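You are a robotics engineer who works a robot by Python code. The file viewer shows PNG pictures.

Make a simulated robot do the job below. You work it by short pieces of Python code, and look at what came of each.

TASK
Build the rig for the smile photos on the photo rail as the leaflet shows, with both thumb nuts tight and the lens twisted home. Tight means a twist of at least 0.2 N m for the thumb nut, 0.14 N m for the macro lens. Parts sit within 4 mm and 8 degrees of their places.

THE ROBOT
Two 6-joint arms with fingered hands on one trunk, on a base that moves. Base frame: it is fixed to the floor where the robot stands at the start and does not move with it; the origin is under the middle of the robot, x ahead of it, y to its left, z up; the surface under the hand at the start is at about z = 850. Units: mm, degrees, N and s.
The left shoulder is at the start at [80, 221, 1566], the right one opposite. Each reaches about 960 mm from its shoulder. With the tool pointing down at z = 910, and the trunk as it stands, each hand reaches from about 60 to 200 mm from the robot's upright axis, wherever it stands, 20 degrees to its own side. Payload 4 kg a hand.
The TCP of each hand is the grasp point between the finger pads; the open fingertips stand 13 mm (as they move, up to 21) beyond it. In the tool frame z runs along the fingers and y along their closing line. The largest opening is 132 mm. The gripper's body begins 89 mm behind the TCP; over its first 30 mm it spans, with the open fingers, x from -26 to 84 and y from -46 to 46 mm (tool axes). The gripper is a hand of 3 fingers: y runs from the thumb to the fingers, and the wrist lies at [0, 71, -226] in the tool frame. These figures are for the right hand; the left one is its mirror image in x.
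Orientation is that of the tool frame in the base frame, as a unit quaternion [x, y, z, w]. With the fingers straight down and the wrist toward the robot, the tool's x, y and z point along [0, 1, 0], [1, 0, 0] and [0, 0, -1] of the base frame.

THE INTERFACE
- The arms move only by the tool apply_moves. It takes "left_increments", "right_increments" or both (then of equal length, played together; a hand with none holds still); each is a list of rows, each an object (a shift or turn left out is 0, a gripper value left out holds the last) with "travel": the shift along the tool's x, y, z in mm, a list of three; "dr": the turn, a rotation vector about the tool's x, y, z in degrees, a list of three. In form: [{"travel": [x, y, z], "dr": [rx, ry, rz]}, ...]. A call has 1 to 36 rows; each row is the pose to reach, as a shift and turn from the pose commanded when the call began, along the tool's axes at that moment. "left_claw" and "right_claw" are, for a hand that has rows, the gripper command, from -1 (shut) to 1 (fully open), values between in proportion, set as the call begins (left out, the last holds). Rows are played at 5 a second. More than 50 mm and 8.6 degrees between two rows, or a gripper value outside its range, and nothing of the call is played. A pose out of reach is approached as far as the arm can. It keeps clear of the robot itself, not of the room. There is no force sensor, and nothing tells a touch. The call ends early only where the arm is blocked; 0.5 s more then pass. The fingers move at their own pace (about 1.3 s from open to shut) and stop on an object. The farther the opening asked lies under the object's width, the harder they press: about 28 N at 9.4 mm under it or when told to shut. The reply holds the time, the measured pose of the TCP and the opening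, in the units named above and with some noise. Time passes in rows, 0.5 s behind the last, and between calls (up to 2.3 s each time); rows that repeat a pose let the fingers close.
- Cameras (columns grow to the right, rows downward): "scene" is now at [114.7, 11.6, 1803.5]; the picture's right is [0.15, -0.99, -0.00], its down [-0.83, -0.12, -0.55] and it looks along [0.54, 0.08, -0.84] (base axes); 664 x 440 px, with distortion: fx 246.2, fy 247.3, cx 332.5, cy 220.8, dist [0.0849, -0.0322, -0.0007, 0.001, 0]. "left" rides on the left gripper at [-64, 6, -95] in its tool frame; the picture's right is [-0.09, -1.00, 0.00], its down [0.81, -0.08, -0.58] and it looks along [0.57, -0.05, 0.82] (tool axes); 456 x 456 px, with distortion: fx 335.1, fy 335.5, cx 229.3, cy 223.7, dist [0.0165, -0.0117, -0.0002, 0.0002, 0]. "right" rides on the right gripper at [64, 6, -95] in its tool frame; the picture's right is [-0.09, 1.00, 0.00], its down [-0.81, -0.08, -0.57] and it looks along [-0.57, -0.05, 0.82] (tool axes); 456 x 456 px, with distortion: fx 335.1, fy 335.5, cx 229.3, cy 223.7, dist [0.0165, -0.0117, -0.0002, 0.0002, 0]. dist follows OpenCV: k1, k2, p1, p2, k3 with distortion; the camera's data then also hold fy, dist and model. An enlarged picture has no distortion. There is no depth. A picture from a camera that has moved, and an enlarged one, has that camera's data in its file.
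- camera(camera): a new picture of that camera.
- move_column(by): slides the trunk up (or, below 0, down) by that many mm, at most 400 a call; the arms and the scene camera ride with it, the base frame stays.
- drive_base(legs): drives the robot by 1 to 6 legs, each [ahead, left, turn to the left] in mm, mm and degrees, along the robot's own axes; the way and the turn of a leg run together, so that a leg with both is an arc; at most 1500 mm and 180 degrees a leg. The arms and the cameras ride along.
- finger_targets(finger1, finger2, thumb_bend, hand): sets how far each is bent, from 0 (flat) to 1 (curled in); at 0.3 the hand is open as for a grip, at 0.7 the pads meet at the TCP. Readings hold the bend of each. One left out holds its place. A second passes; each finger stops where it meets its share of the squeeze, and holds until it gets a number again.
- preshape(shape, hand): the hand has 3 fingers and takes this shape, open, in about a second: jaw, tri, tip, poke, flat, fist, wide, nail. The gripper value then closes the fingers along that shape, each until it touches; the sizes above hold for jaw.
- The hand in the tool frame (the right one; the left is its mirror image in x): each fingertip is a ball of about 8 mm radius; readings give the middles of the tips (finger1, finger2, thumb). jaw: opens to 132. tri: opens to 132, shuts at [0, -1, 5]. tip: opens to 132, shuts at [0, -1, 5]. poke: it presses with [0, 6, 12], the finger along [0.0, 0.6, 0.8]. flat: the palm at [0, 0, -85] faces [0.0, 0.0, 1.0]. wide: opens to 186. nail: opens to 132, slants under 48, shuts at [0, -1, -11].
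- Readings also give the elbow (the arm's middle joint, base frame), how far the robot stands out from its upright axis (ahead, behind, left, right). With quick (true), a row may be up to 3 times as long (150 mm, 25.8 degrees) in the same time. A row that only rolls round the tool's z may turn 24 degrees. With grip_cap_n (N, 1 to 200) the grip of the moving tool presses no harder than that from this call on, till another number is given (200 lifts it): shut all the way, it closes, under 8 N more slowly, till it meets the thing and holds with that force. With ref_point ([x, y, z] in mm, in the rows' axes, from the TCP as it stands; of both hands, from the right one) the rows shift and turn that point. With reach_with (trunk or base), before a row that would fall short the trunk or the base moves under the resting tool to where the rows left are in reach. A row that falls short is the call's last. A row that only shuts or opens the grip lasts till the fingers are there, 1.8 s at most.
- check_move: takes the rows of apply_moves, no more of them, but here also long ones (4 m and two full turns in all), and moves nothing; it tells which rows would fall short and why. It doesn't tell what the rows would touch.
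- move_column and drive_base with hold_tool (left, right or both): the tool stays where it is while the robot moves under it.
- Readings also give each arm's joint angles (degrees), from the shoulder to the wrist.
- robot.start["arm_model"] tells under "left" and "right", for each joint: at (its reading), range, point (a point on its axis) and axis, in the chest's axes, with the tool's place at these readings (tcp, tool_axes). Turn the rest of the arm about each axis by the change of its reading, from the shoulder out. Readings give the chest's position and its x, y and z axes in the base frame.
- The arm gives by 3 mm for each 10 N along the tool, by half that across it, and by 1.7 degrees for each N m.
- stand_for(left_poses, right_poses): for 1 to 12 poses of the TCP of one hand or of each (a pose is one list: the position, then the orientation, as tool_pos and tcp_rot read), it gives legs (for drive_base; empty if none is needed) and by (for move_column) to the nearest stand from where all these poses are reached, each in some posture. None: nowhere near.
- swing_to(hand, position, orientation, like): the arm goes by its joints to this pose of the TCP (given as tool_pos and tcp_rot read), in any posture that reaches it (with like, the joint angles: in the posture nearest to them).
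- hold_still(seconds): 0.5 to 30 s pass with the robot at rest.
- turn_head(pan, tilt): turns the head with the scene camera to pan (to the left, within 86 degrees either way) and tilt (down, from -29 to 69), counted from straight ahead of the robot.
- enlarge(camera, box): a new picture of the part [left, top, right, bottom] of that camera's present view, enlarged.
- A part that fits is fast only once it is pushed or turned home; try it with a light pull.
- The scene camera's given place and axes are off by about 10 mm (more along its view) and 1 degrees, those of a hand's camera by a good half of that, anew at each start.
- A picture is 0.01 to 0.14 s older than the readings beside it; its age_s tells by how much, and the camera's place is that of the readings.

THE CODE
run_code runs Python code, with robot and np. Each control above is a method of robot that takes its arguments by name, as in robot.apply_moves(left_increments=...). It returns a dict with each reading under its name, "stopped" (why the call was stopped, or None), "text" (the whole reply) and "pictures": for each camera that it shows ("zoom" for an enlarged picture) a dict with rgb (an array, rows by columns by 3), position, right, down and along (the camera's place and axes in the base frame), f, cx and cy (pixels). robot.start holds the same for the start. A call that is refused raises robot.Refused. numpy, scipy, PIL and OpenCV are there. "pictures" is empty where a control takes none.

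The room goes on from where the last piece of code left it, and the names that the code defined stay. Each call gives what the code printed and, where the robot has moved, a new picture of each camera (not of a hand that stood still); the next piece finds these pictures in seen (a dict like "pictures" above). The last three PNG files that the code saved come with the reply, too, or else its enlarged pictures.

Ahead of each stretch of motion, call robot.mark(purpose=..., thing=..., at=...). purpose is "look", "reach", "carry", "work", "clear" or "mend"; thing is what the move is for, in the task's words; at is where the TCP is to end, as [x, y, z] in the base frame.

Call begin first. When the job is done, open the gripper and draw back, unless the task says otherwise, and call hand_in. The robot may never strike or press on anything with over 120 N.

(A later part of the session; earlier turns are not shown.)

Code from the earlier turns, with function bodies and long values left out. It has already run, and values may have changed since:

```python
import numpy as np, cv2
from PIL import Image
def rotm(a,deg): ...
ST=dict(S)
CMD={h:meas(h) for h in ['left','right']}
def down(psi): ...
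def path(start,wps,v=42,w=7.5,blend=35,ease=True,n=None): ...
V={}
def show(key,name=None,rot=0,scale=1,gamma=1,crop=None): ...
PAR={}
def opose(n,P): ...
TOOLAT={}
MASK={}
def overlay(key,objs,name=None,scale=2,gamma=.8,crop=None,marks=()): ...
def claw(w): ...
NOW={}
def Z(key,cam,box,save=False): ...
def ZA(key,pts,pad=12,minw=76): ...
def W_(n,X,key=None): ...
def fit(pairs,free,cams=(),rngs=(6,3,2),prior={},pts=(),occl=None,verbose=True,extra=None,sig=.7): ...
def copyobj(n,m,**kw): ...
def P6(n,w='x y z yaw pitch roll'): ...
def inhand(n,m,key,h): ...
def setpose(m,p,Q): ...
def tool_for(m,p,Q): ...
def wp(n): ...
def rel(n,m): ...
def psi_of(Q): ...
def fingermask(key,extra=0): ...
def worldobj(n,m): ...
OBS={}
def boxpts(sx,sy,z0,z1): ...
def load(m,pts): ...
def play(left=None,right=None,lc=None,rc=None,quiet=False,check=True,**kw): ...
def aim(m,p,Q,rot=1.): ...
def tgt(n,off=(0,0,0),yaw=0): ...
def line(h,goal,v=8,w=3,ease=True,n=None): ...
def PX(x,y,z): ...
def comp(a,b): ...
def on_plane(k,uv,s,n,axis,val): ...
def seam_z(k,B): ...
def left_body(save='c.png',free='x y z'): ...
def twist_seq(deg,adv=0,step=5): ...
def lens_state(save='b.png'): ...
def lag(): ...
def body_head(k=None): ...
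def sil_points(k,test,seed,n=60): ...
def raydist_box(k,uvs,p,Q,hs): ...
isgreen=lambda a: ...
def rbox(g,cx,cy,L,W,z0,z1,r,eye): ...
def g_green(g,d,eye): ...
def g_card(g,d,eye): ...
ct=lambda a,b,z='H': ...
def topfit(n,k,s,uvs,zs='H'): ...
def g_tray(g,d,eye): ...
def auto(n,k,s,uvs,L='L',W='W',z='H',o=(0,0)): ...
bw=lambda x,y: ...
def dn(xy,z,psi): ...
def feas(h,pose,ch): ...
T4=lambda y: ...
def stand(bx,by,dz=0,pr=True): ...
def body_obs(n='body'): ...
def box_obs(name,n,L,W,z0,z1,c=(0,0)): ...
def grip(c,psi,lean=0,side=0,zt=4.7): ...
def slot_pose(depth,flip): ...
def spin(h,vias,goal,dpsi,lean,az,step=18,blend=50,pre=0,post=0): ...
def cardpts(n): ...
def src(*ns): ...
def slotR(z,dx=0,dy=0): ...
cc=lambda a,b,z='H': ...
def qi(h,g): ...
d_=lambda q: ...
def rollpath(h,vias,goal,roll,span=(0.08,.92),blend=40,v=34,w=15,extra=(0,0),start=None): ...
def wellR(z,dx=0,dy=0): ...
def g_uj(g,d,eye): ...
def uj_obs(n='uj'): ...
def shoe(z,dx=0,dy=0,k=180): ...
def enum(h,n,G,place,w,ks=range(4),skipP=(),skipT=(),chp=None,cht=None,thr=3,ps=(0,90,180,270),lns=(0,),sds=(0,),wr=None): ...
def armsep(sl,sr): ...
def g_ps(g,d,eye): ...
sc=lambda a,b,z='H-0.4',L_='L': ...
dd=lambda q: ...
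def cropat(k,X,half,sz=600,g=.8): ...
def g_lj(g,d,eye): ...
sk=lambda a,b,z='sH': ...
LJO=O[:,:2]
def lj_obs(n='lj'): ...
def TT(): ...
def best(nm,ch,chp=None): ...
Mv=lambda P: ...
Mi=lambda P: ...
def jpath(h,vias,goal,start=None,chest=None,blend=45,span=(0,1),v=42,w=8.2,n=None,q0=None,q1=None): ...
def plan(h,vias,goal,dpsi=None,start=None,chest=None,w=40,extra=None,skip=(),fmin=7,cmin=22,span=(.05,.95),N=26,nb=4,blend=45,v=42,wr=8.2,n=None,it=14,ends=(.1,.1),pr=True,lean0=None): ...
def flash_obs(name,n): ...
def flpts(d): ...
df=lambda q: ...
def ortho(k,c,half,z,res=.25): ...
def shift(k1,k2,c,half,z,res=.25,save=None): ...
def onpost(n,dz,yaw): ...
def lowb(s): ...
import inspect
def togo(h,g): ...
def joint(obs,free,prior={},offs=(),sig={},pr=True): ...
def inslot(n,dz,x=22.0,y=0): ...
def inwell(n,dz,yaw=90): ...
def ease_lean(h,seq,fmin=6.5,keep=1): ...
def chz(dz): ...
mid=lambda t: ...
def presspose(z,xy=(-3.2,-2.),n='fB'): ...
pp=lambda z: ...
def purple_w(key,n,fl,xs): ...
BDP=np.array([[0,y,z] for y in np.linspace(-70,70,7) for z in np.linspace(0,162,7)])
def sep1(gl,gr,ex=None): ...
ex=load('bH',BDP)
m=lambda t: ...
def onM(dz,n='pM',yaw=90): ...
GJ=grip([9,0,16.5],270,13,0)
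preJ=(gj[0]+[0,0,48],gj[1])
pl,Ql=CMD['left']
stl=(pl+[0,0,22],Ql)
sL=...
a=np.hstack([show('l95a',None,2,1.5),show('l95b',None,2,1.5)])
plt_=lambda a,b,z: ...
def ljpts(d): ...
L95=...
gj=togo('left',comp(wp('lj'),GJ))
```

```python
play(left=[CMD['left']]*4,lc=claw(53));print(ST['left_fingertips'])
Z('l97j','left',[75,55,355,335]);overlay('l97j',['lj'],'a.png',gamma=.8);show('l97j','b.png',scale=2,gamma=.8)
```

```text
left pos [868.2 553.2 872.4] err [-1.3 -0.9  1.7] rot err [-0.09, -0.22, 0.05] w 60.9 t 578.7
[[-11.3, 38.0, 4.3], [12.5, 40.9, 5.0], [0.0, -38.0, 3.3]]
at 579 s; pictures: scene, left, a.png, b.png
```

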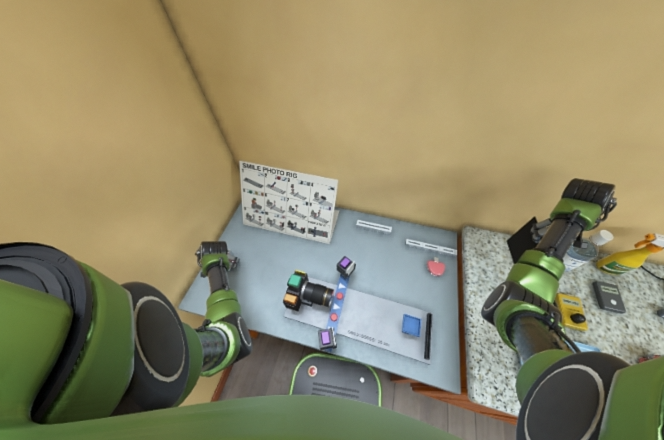

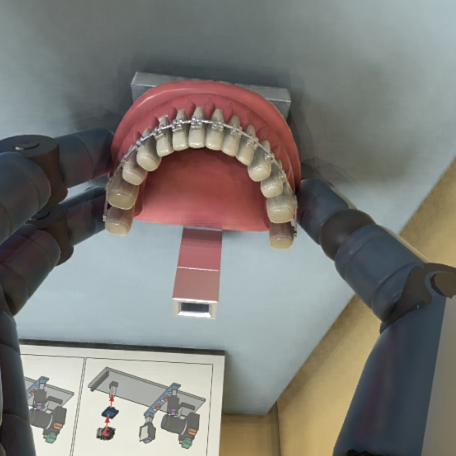

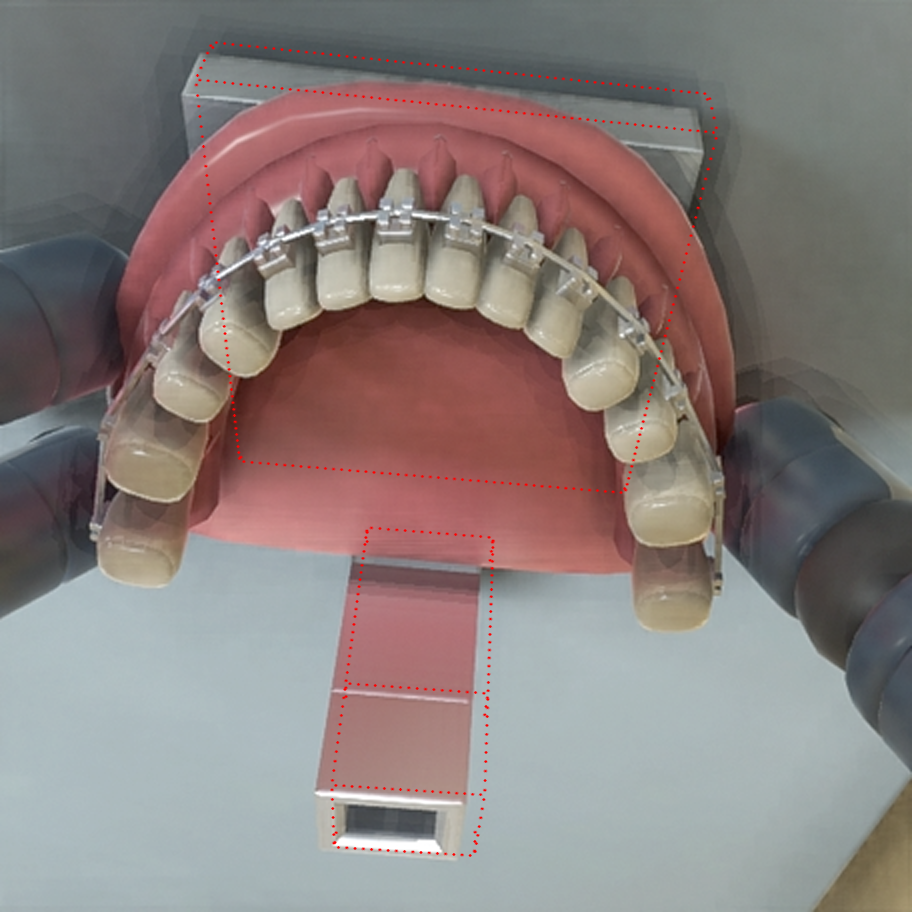

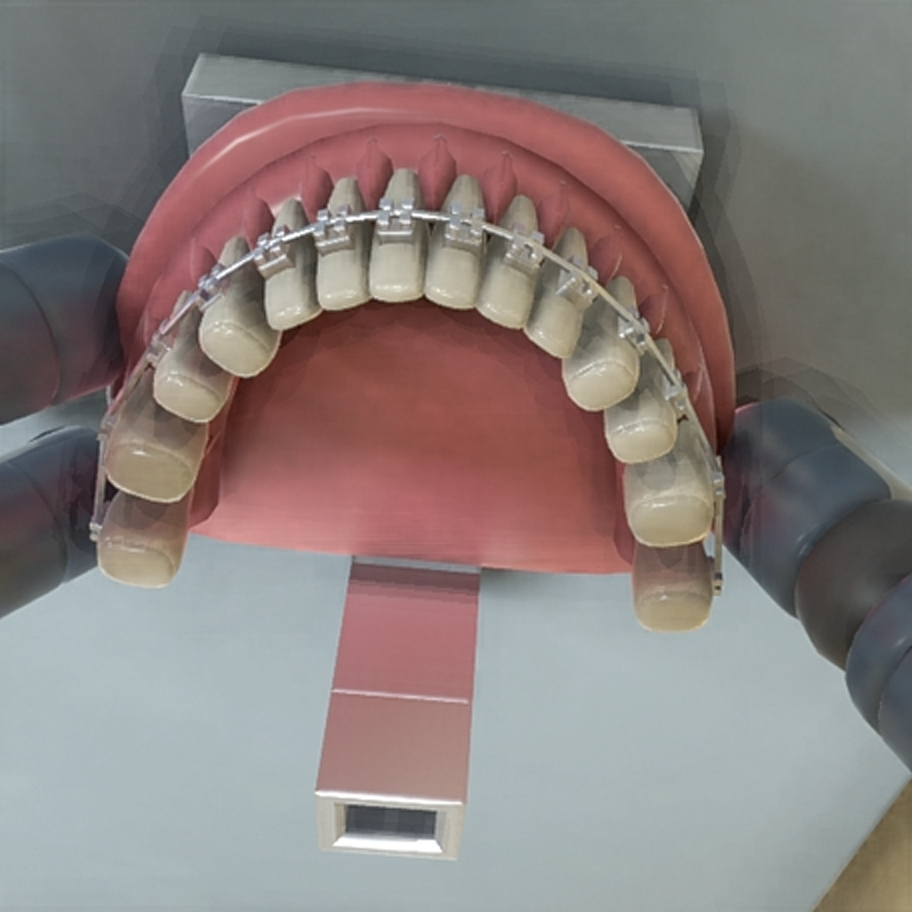

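```python
copyobj('lj','jA')
L97=ljpts({'ptl':(181,95),'ptr':(704,150),'pbl':(200,54),'pbr':(697,109),'snl':(315,791),'snr':(467,802),'sfl':(319,850),'sfr':(458,860),'sml':(332,690),'smr':(470,702)})
joint([('jA','l97j',2,L97)],P6('jA','x y z yaw pitch roll'),prior={'jA.z':1.5});inhand('jA','jH','l97j','left')
for k in list(OBS):
    if k.startswith('ljaw'): OBS.pop(k)
JP=np.vstack([boxpts(48.5,48.5,0,8),np.c_[LJO[::2],np.full(len(LJO[::2]),9)],np.c_[LJO[::2],np.full(len(LJO[::2]),30)],boxpts(15,17,8,47)+[41,0,0]])
def intray(dz,n='trW'): return tgt(n,(0,0,28.8+dz))
gJ=tool_for('jH',*intray(12));print(qi('left',gJ))
pl_,Ql=CMD['left'];stl=(pl_+[0,0,14],Ql)
sL=plan('left',[stl[0]+[-10,-50,130],np.array([800,300,1095.]),np.array([740,50,1100.]),gJ[0]+[10,22,50]],gJ,start=stl,w=62,extra=load('jH',JP),it=18,cmin=30)
print([sep1(a,CMD['right'],ex) for a in sL[-5:]])
print(np.array([np.r_[p,psi_of(Q),np.degrees(np.arccos((Q@opose('jH',PAR)[1])[2,2]))] for p,Q in sL]).round())
```

```text
jA.x=859.76(0.16)  jA.y=553.33(0.14)  jA.z=851.21(0.18)  jA.yaw=-11.36(0.33)  jA.pitch=1.17(0.29)  jA.roll=0.76(0.48) offs [] 
res [0.9 0.7 0.3 0.4 0.3 0.8 0.1 0.3 0.5 1.8]
([-66.0, 7.0, 0.0, 86.0, -29.0, -62.0, -110.0], np.float64(9.3))
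left rows 23 min margin 17 at 10 max step 10 elbow 209 minJ4 76 end q [ -66.3    6.5    0.    86.5  -29.5  -62.6 -110. ]
clear left [('trayW', (11.8, 'load', 21)), ('postM', (25.1, 'load', 21)), ('gW', (29.9, 'load', 9))]
[128, 100, 79, 79, 81]
[[ 868.  547.  904. -102.    2.]
 [ 865.  528.  940. -103.    2.]
 [ 863.  499.  969. -108.    3.]
 [ 858.  468.  996. -112.    3.]
 [ 851.  432. 1016. -116.    3.]
 [ 842.  396. 1033. -120.    4.]
 [ 832.  360. 1052. -125.    4.]
 [ 823.  325. 1072. -129.    4.]
 [ 812.  289. 1090. -134.    4.]
 [ 802.  251. 1101. -140.    4.]
 [ 791.  211. 1104. -145.    4.]
 [ 781.  171. 1104. -150.    4.]
 [ 770.  131. 1103. -155.    3.]
 [ 759.   91. 1100. -160.    3.]
 [ 746.   52. 1093. -165.    3.]
 [ 733.   15. 1080. -170.    2.]
 [ 718.  -20. 1064. -174.    2.]
 [ 703.  -56. 1050. -179.    1.]
 [ 689.  -93. 1038.  177.    1.]
 [ 674. -131. 1030.  172.    1.]
 [ 659. -166. 1016.  167.    0.]
 [ 653. -181.  990.  167.    0.]
 [ 650. -187.  977.  167.    0.]]
at 579 s; pictures: none, as the robot has not moved
```

```python
robot.mark(purpose='carry',thing='lower jaw',at=[float(v) for v in gJ[0]])
play(left=[(pl_+[0,0,4],Ql),stl]+sL)
worldobj('jH','jA');copyobj('trW','tA')
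Z('l98j','left',[65,25,375,335]);overlay('l98j',['jA','tA','sM'],'a.png',gamma=.8);show('l98j','b.png',scale=2,gamma=.8)
```

```text
left pos [ 650.2 -188.7  975. ] err [-0.3 -2.1 -1.7] rot err [0.17, 0.05, 0.2] w 58.9 t 584.8
at 585 s; pictures: scene, left, a.png, b.png
```

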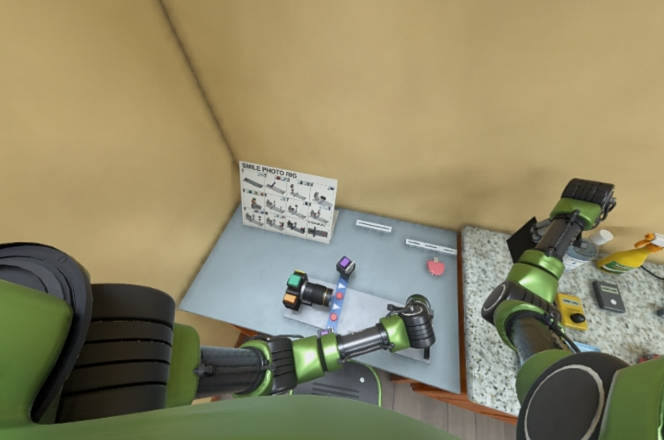

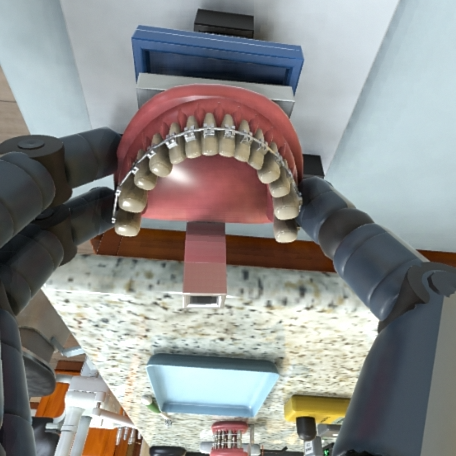

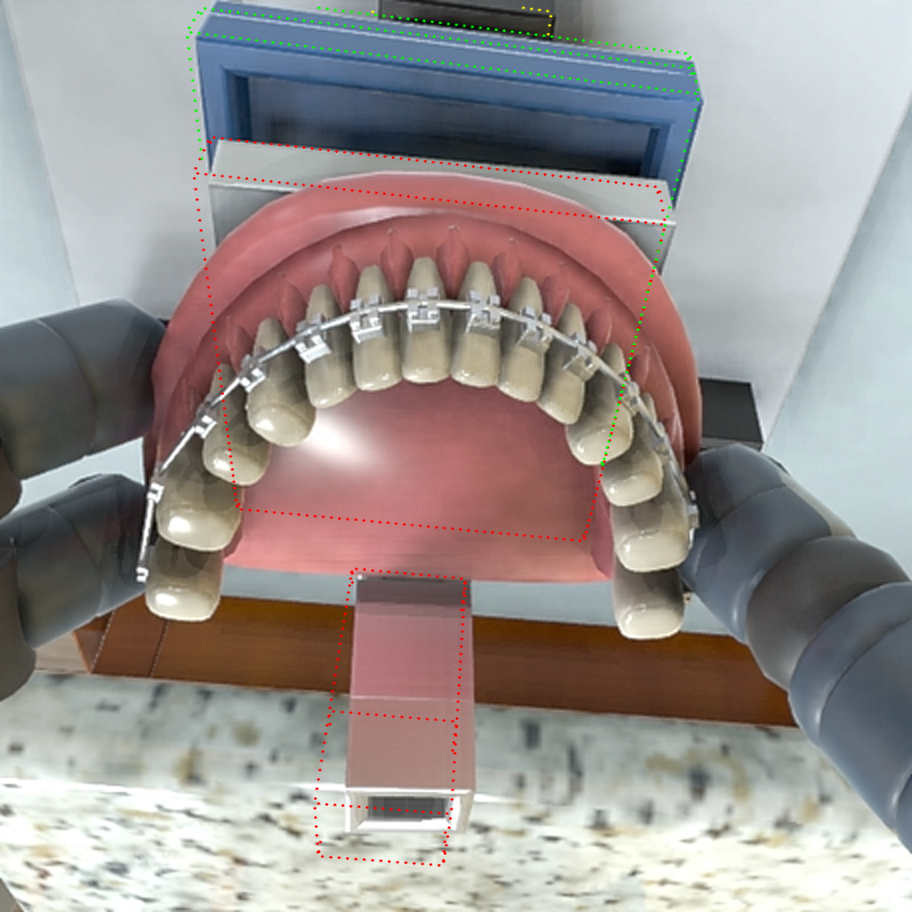

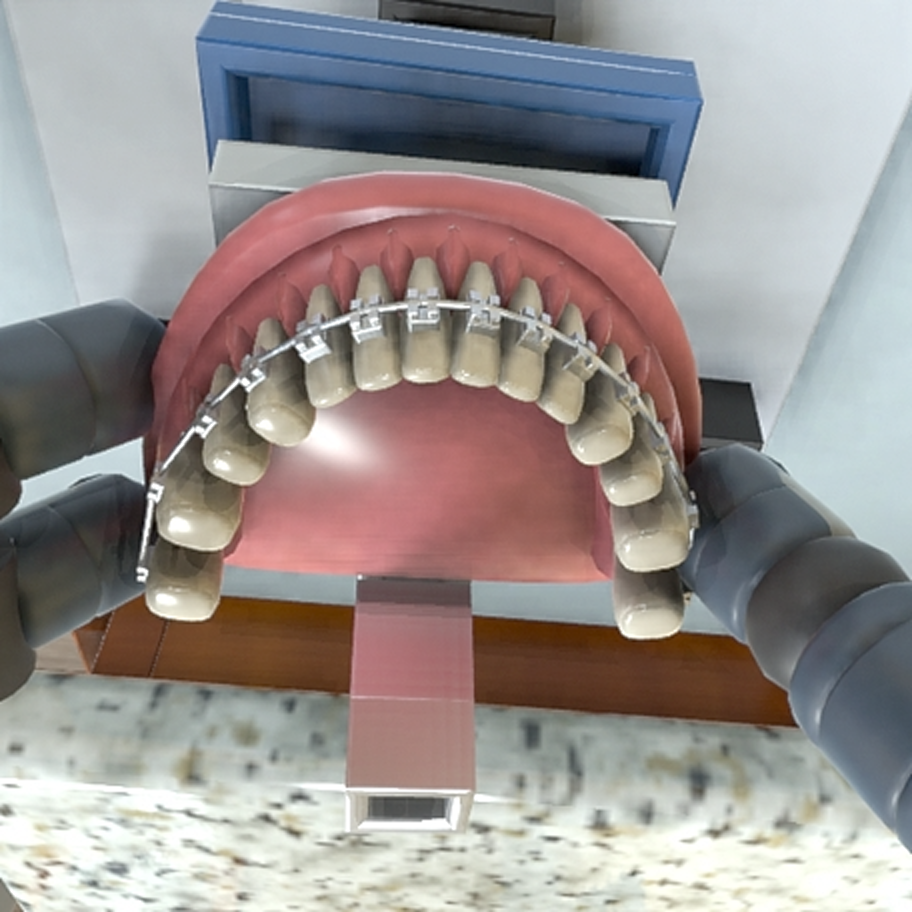

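```python
print(ST['left_fingertips'])
L98=ljpts({'ptl':(209,184),'ptr':(677,223),'pbl':(218,141),'pbr':(667,181),'snl':(345,787),'snr':(476,790),'sfl':(345,831),'sfr':(467,833),'sml':(350,696),'smr':(474,701)})
Lt=auto('tA','l98j',2,[(196,38),(704,101)])+auto('tA','l98j',2,[(218,1),(693,61)],z='z0')
joint([('jA','l98j',2,L98),('tA','l98j',2,Lt)],P6('jA','x y z yaw pitch roll')+P6('tA','x y z yaw'),prior={'tA.z':1.5});inhand('jA','jH','l98j','left')
print(rel('jA','tA'));p,Q=wp('jA');tp,T=NOW['left'];print([Q.T@(tp+T@np.array(f)-p) for f in ST['left_fingertips']])
g=aim('jH',*intray(2,'tA'));print(qi('left',g),sep1(g,CMD['right'],ex))
overlay('l98j',['jA','tA','sM'],'a.png',gamma=.8)
```

```text
[[-11.8, 37.0, 4.7], [11.6, 39.2, 4.8], [0.0, -38.4, 4.7]]
jA.x=650.85(0.16)  jA.y=-180.60(0.20)  jA.z=951.72(0.22)  jA.yaw=-103.34(0.40)  jA.pitch=4.39(0.30)  jA.roll=-3.94(0.59)  tA.x=650.97(0.12)  tA.y=-179.53(0.15)  tA.z=914.09(0.38)  tA.yaw=-102.71(0.18) offs [] 
res [0.9 0.5 0.1 0.4 0.4 0.2 0.6 1.3 1.  1.  0.3 0.3 0.4 0.4]
(array([ 1.1,  0.1, 37.6]), array([-0.6,  4.4, -3.9]))
[array([ -2.9, -37.1,  13.7]), array([ 19.3, -39.4,  21. ]), array([ 7.2, 38.1, 21.4])]
([-67.0, 3.0, 0.0, 88.0, -33.0, -56.0, -104.0], np.float64(12.3)) 109
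at 585 s; pictures: a.png
```

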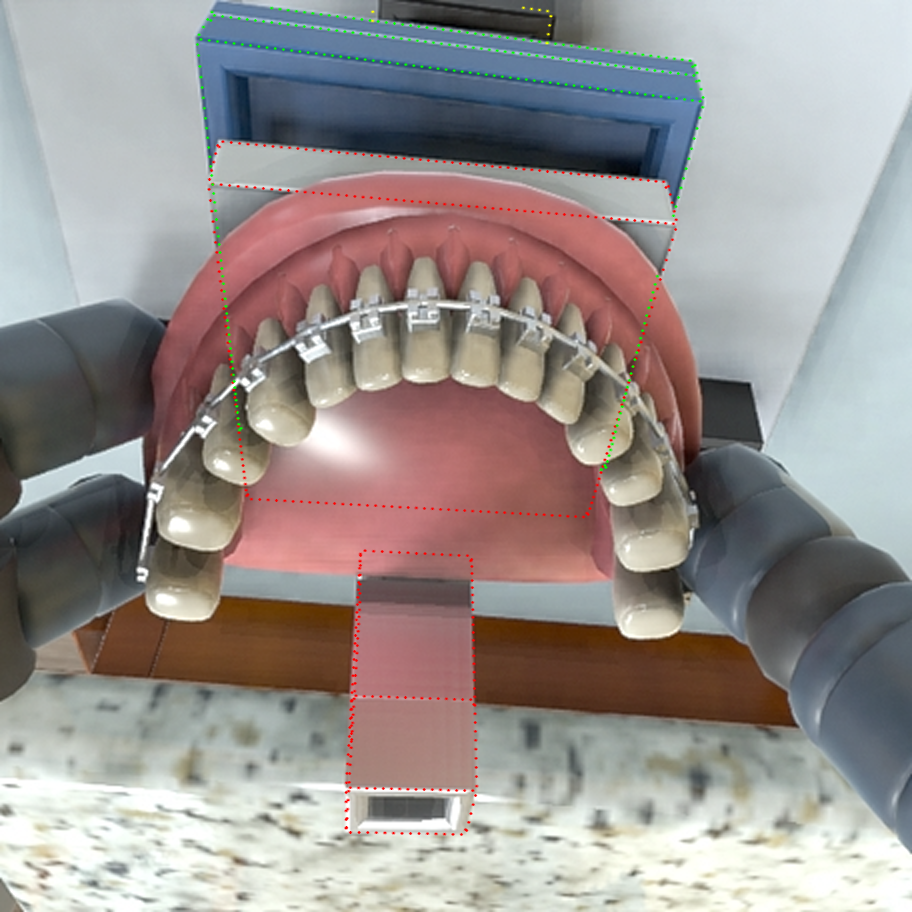

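```python
g=aim('jH',*intray(2.5,'tA'))
robot.mark(purpose='carry',thing='lower jaw',at=[float(v) for v in g[0]-[0,0,10]])
play(left=path(CMD['left'],[(g[0]+[0,0,3],g[1]),g],v=4,w=2.5,blend=1))
worldobj('jH','jA');print(rel('jA','tA'))
Z('l99j','left',[65,25,375,335]);overlay('l99j',['jA','tA','sM'],'a.png',gamma=.8);show('l99j','b.png',scale=2,gamma=.8)
```

```text
left pos [ 648.9 -184.6  968.6] err [-0.5 -1.2 -2.4] rot err [0.04, -0.27, 0.27] w 58.9 t 586.2
(array([-0.9, -0.3, 30.6]), array([ 0.1, -0. ,  0.4]))
at 586 s; pictures: scene, left, a.png, b.png
```

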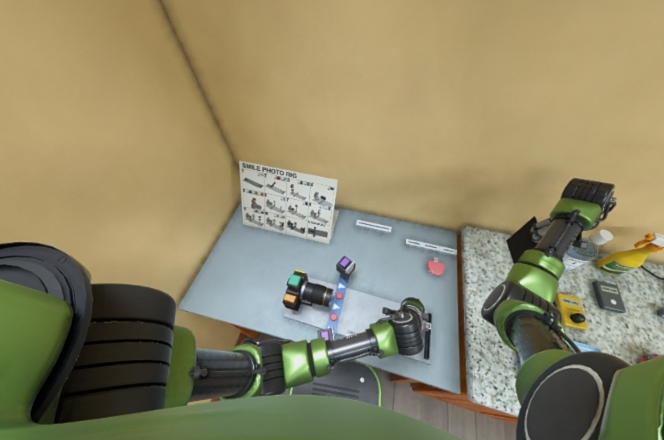

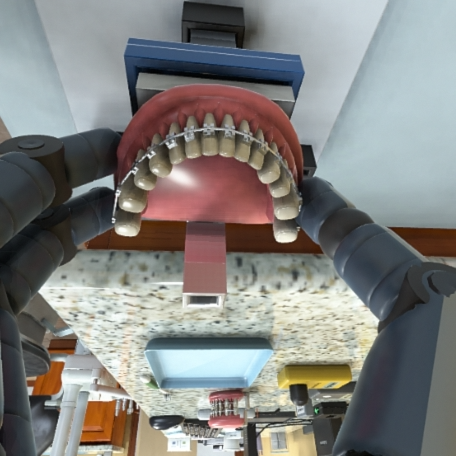

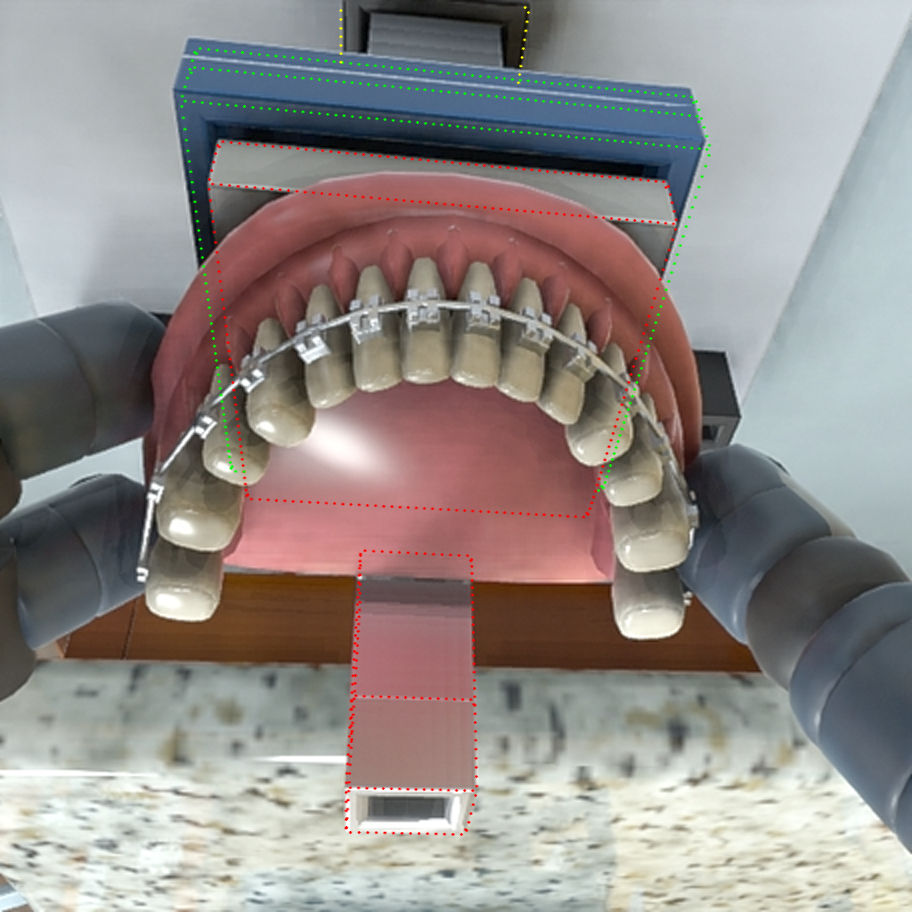

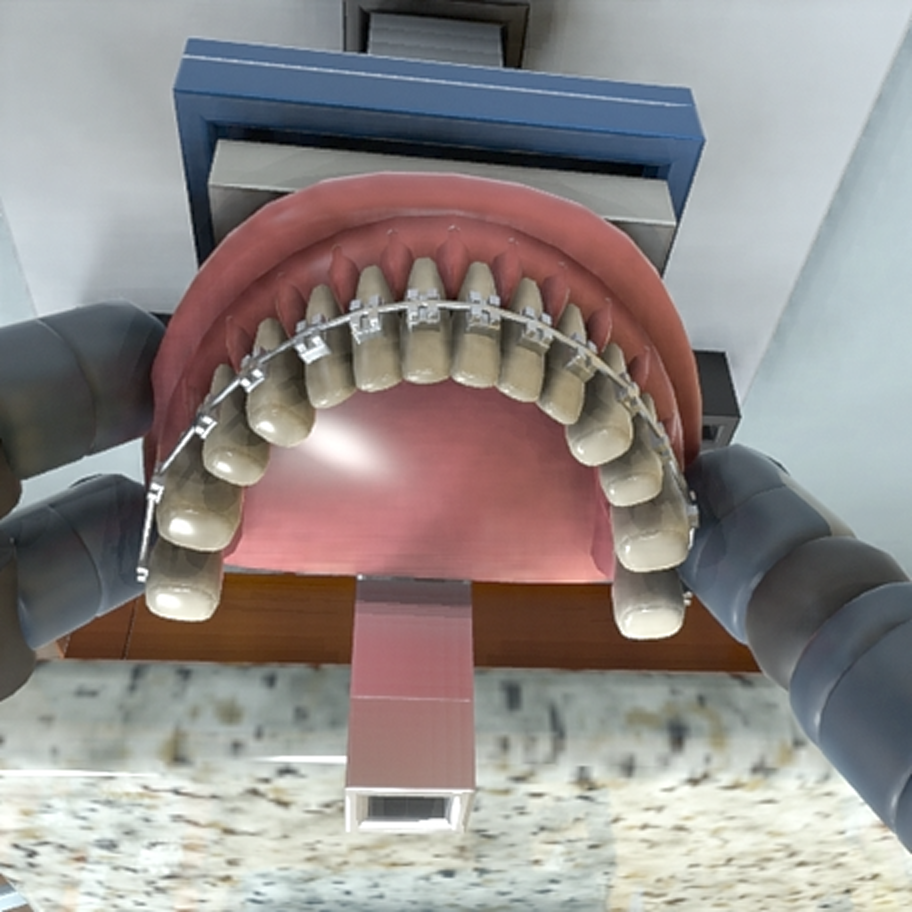

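```python
Lt=auto('tA','l99j',2,[(174,89),(706,139)])+auto('tA','l99j',2,[(188,39),(691,89)],z='z0')
joint([('tA','l99j',2,Lt)],P6('tA','x y z yaw'),prior={'tA.z':1.5});o,e=rel('jA','tA');print(o,e)
d=wp('tA')[1]@[-o[0]*.85,-o[1]*.85,0];pl_,Ql=CMD['left'];dz=o[2]-22+1.5
play(left=[(pl_+d+[0,0,-z],Ql) for z in (1,(dz+1)/2,dz)])
worldobj('jH','jA');print(rel('jA','tA'),ST['left_fingertips'])
Z('l100j','left',[65,25,375,335]);overlay('l100j',['jA','tA','sM'],'a.png',gamma=.8);show('l100j','b.png',scale=2,gamma=.8)
```

```text
tA.x=650.51(0.11)  tA.y=-178.59(0.17)  tA.z=913.77(0.33)  tA.yaw=-102.72(0.18) offs [] 
res [0.8 0.7 0.9 0.7]
[-0.1  0.4 30.9] [ 0.1 -0.   0.4]
left pos [ 649.2 -185.6  961. ] err [ 0.1 -2.2  0.5] rot err [-0.06, -0.23, 0.2] w 58.8 t 587.0
(array([ 0.9,  0.8, 23.4]), array([-0. , -0.1,  0.3])) [[-11.8, 37.0, 4.7], [11.6, 39.2, 4.8], [0.0, -38.4, 4.7]]
at 587 s; pictures: scene, left, a.png, b.png
```

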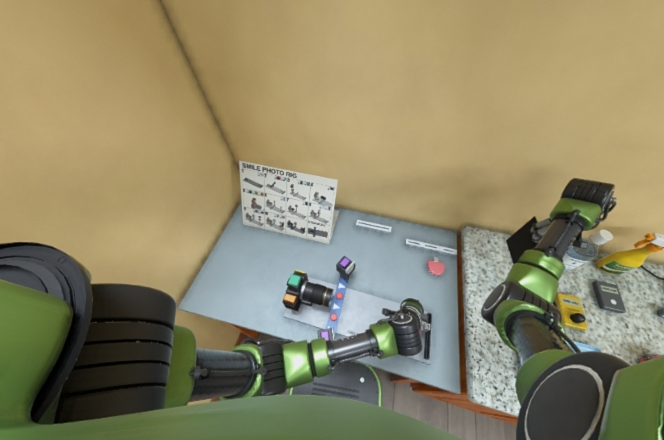

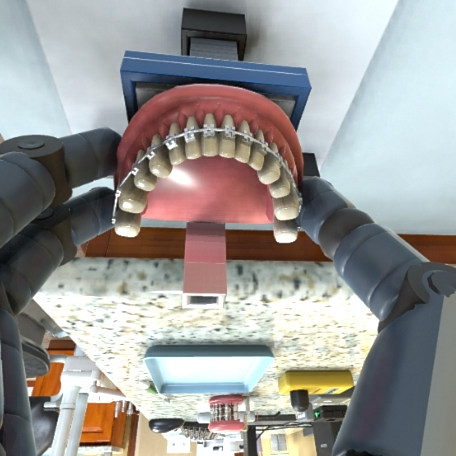

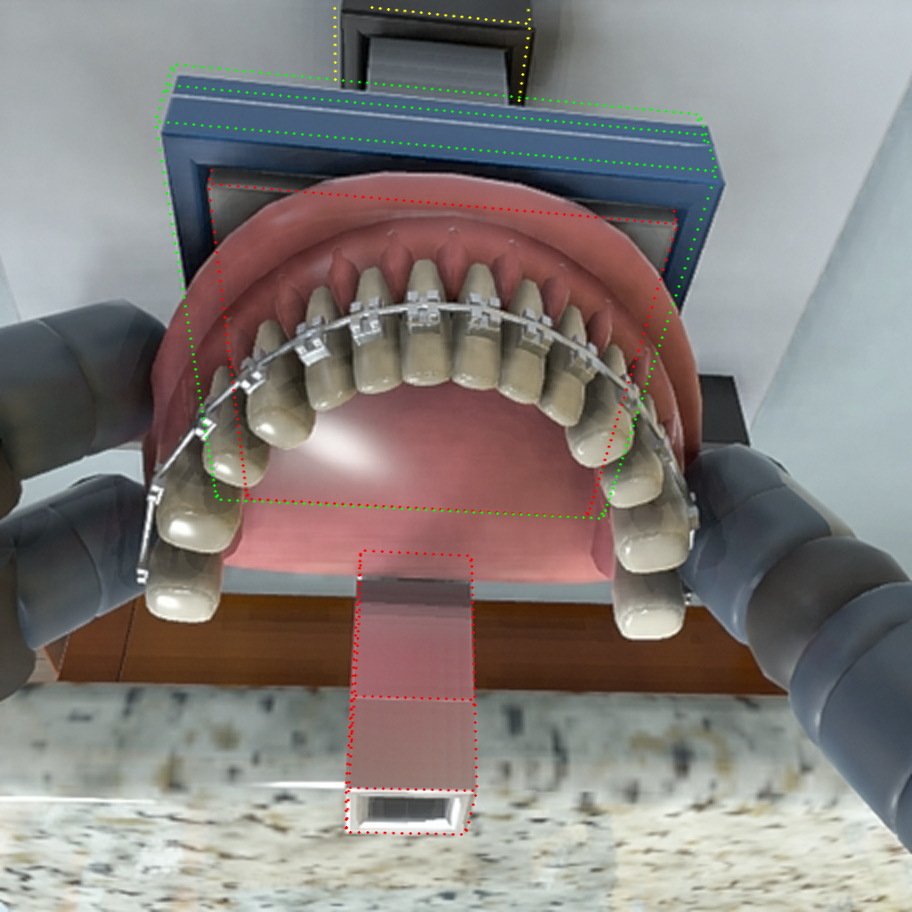

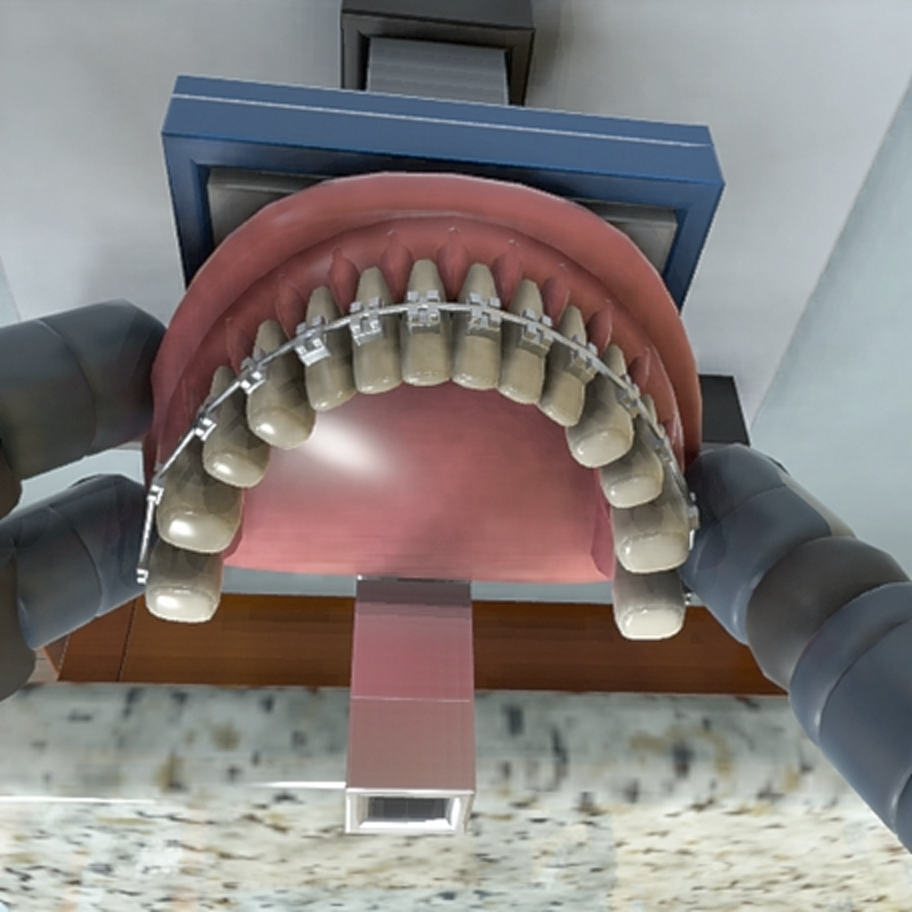

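```python
pl_,Ql=CMD['left'];robot.mark(purpose='clear',thing='lower jaw',at=[float(v) for v in pl_+[0,0,30]])
play(left=[(pl_+[0,0,1],Ql),(pl_+[0,0,2.5],Ql)],lc=claw(88))
Z('l101j','left',[65,25,375,335]);overlay('l101j',['jA','tA','sM'],'a.png',gamma=.8);show('l101j','b.png',scale=2,gamma=.8)
```

```text
left pos [ 648.5 -184.5  963.8] err [-0.6 -1.1  0.7] rot err [-0.1, -0.31, 0.17] w 87.4 t 588.6
at 589 s; pictures: scene, left, a.png, b.png
```

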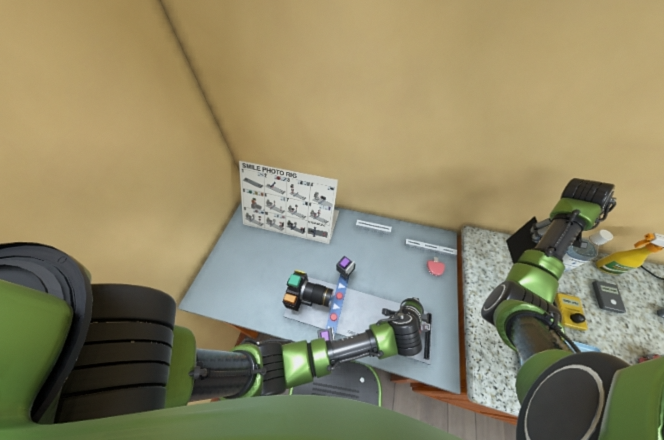

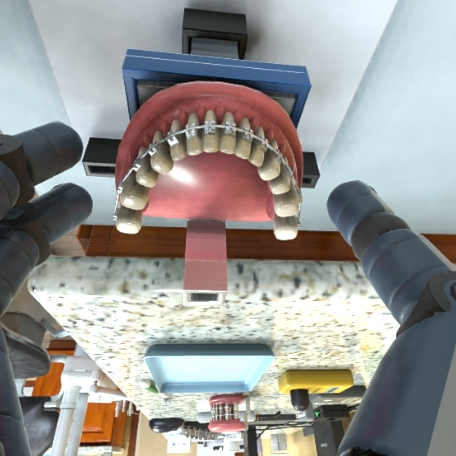

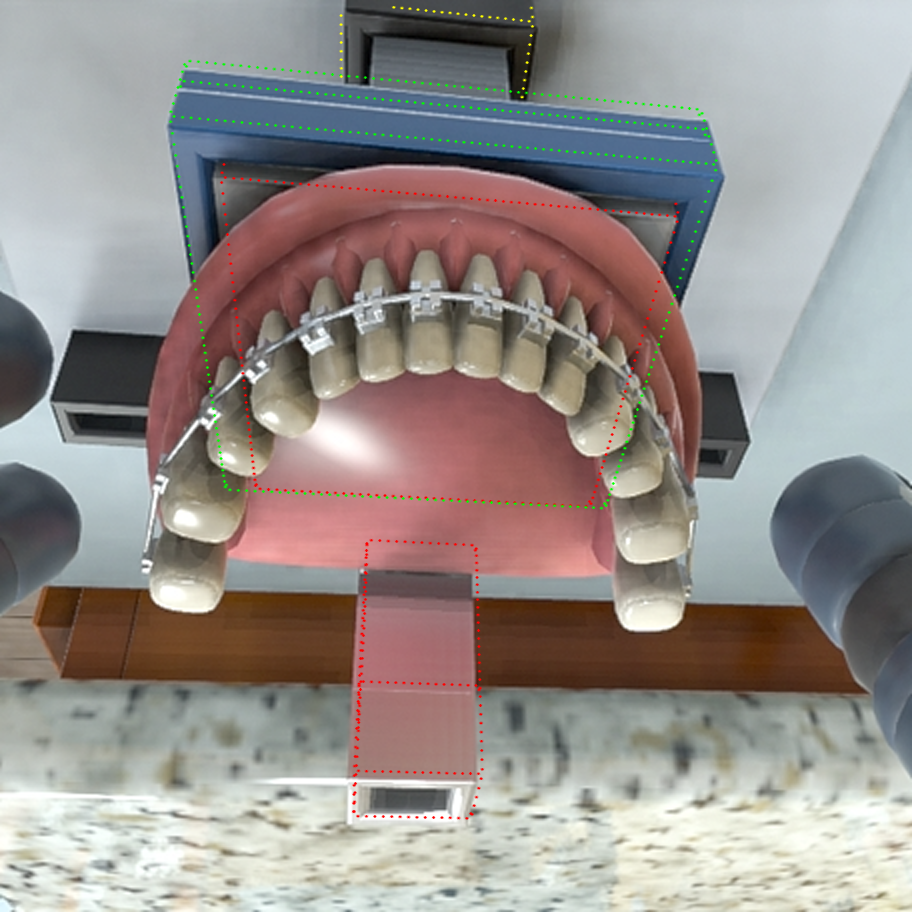

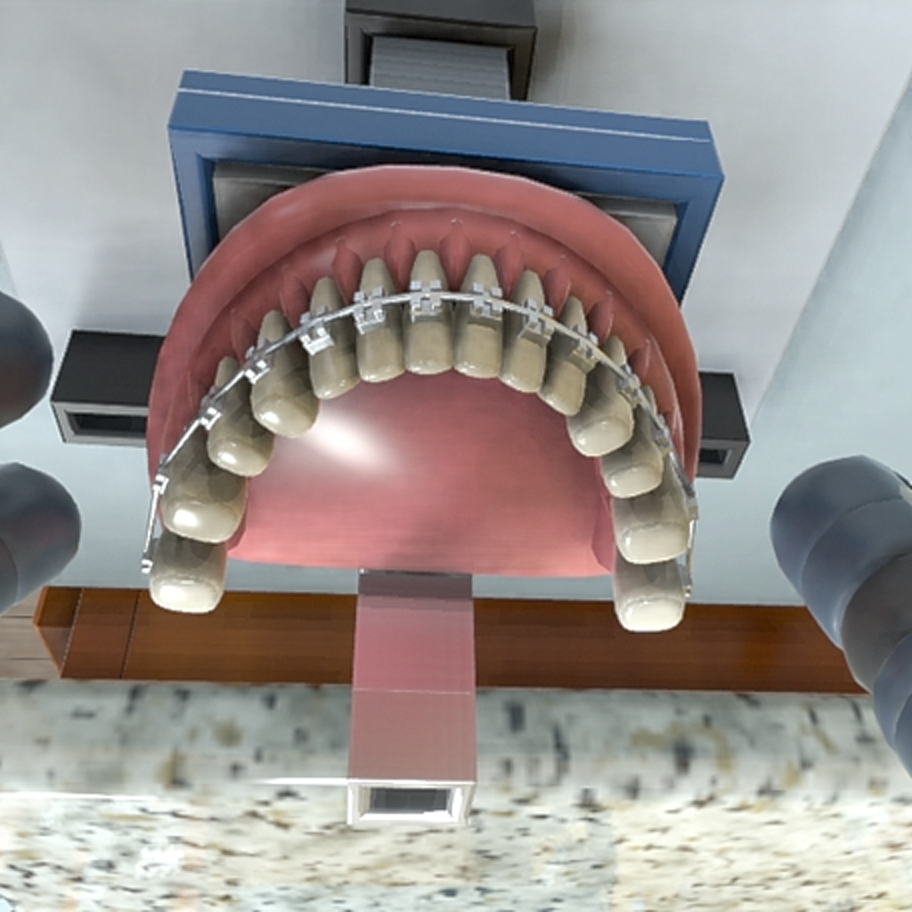

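```python
Lj=ljpts({'ptl':(214,178),'ptr':(678,216),'snl':(347,779),'snr':(477,781),'sfl':(348,823),'sfr':(469,825),'sml':(352,688),'smr':(476,692)})
Lt=auto('tA','l101j',2,[(168,125),(723,176)])+auto('tA','l101j',2,[(184,70),(708,121)],z='z0')
joint([('jA','l101j',2,Lj),('tA','l101j',2,Lt)],P6('jA','x y z yaw pitch roll')+P6('tA','x y z yaw'),prior={'tA.z':1.5});print(rel('jA','tA'))
copyobj('jA','ljW');setpose('ljW',*tgt('trW',(0,0,22.2)));lj_obs('ljW')
print([on_plane('l101j',uv,2,'rail',2,23) for uv in ((51,399),(63,442),(750,443),(735,477))])
worldobj('bH','bA')
V['r101']=robot.camera(camera='right')['pictures']['right'];TOOLAT['r101']=dict(NOW)
Z('r101z','right',[130,0,330,200]);overlay('r101z',['bA'],'a.png',gamma=.45)
ZA('s101',np.array([W_('bA',[0,b,c]) for b in (-80,80) for c in (0,165)]),pad=3,minw=30);overlay('s101',['bA'],'b.png',scale=1.5)
```

```text
jA.x=650.77(0.21)  jA.y=-178.80(0.33)  jA.z=938.60(0.27)  jA.yaw=-102.77(0.44)  jA.pitch=-0.25(0.39)  jA.roll=0.44(0.65)  tA.x=650.72(0.11)  tA.y=-178.46(0.17)  tA.z=916.14(0.29)  tA.yaw=-102.95(0.18) offs [] 
res [1.1 1.  1.  0.7 0.2 1.5 1.2 0.2 0.6 0.6 0.7 1.1]
(array([ 0.3,  0.1, 22.5]), array([ 0.2, -0.2,  0.4]))
[array([331.2, -72.4,  23. ]), array([344. , -72.9,  23. ]), array([332.8,  78.1,  23. ]), array([344.2,  78.3,  23. ])]
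at 589 s; pictures: a.png, b.png
```

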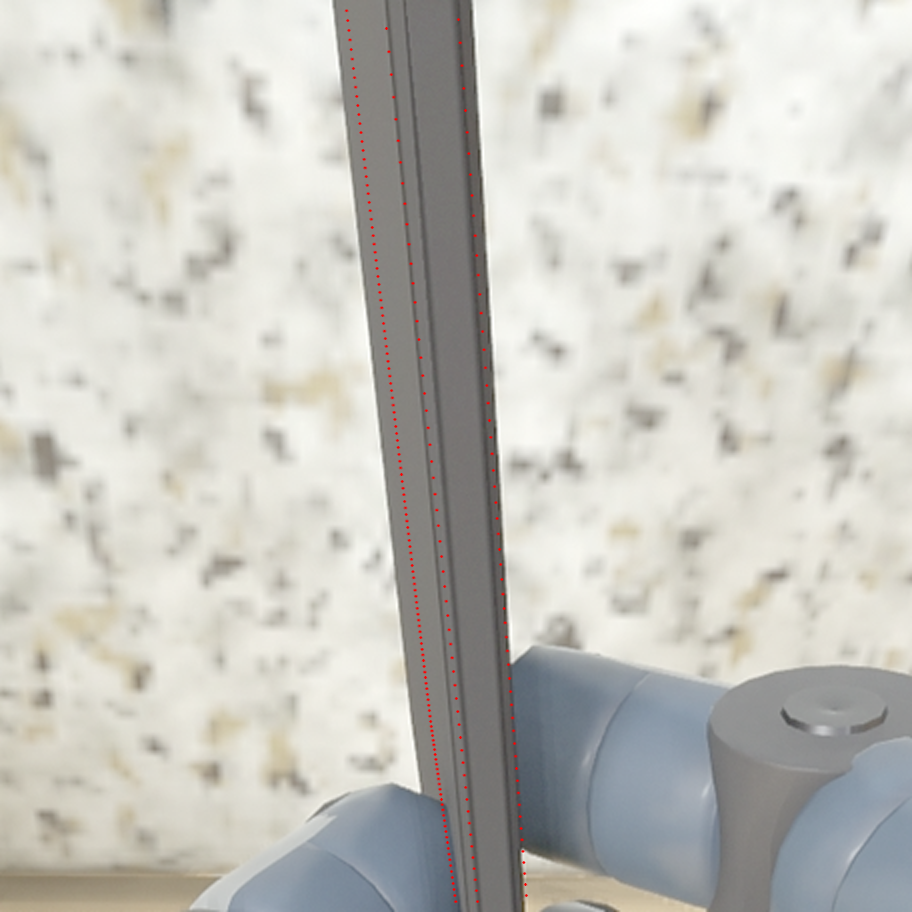

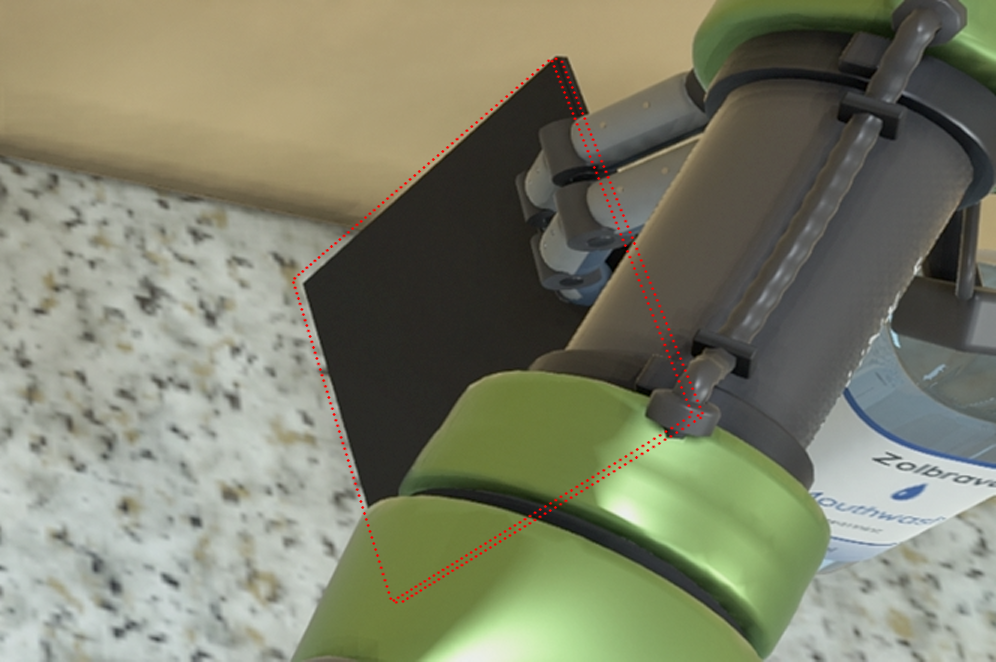

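```python
fingermask('r101z');MASK['r101']=[]
fit([('bA','r101z')],P6('bA','x y yaw pitch'),rngs=(12,6,3,2));inhand('bA','bH','r101z','right');overlay('r101z',['bA'],'a.png',gamma=.45)
ex=load('bH',BDP)
def inS(dz,n='rail'): return tgt(n,(334.1,0,23+dz))
gS=tool_for('bH',*inS(16));print(qi('right',gS),qi('right',tool_for('bH',*inS(-23))))
pl_,Ql=CMD['left'];stl=(pl_+[0,0,34],Ql);restL=(np.array([770,350,1110.]),down(225)@rotm([0,1,0],10))
sL=plan('left',[stl[0]+[18,30,70],np.array([730,60,1110.])],restL,start=stl,w=88,it=16,cmin=35)
SL=[(pl_+[0,0,7],Ql),(pl_+[0,0,20],Ql),stl]+sL
sR=plan('right',[np.array([760,-440,1125.]),gS[0]+[2,-45,50]],gS,w=4,extra=ex,it=18,cmin=30)
for lag in (3,5,7):
    SR=[CMD['right']]*lag+sR;n=max(len(SL),len(SR));print(lag,len(SL),len(SR),[sep1(a,b,ex) for a,b in zip(SL+[SL[-1]]*(n-len(SL)),SR+[SR[-1]]*(n-len(SR)))])
print(np.array([np.r_[p,psi_of(Q),np.degrees(np.arccos((Q@opose('bH',PAR)[1])[2,2]))] for p,Q in sR]).round())
```

```text
bA.x=908.51(3.60)  bA.y=-560.22(0.18)  bA.yaw=-92.96(0.04)  bA.pitch=-0.40(0.02)
bA/r101z n136 m0.18
([6.0, -27.0, 0.0, 132.0, -36.0, -98.0, -94.0], np.float64(8.5)) ([6.0, -27.0, 0.0, 126.0, -35.0, -93.0, -90.0], np.float64(8.4))
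left rows 16 min margin 11 at 13 max step 8 elbow 202 minJ4 97 end q [  15.   -18.7    0.   134.4  -15.1  -77.1 -143.8]
clear left [('gW', (32.2, 'f0', 10)), ('ljaw6', (52.4, 'f0', 0)), ('cardF', (53.4, 't0', 5))]
right rows 12 min margin 14 at 10 max step 10 elbow 202 minJ4 76 end q [  5.6 -27.1   0.  132.  -36.  -98.7 -93.2]
clear right [('g_slot', (14.9, 'load', 10)), ('ljaw7', (22.7, 'load', 10)), ('counter', (29.9, 'load', 4))]
3 19 15 [110, 103, 95, 78, 65, 78, 99, 125, 155, 186, 213, 236, 259, 281, 301, 292, 280, 273, 270]
5 19 17 [110, 103, 95, 93, 102, 115, 125, 140, 160, 183, 211, 241, 274, 296, 301, 286, 280, 273, 270]
7 19 19 [110, 103, 95, 93, 102, 126, 154, 172, 181, 196, 217, 242, 268, 297, 301, 294, 275, 267, 270]
[[ 898. -548. 1121.   88.    1.]
 [ 872. -516. 1118.   86.    1.]
 [ 845. -484. 1116.   85.    1.]
 [ 816. -454. 1115.   84.    1.]
 [ 788. -424. 1113.   83.    1.]
 [ 762. -392. 1107.   82.    1.]
 [ 739. -358. 1099.   81.    1.]
 [ 714. -326. 1092.   80.    2.]
 [ 685. -296. 1088.   79.    2.]
 [ 653. -272. 1080.   78.    1.]
 [ 636. -257. 1066.   78.    0.]
 [ 635. -247. 1055.   78.    0.]]
at 589 s; pictures: a.png
```

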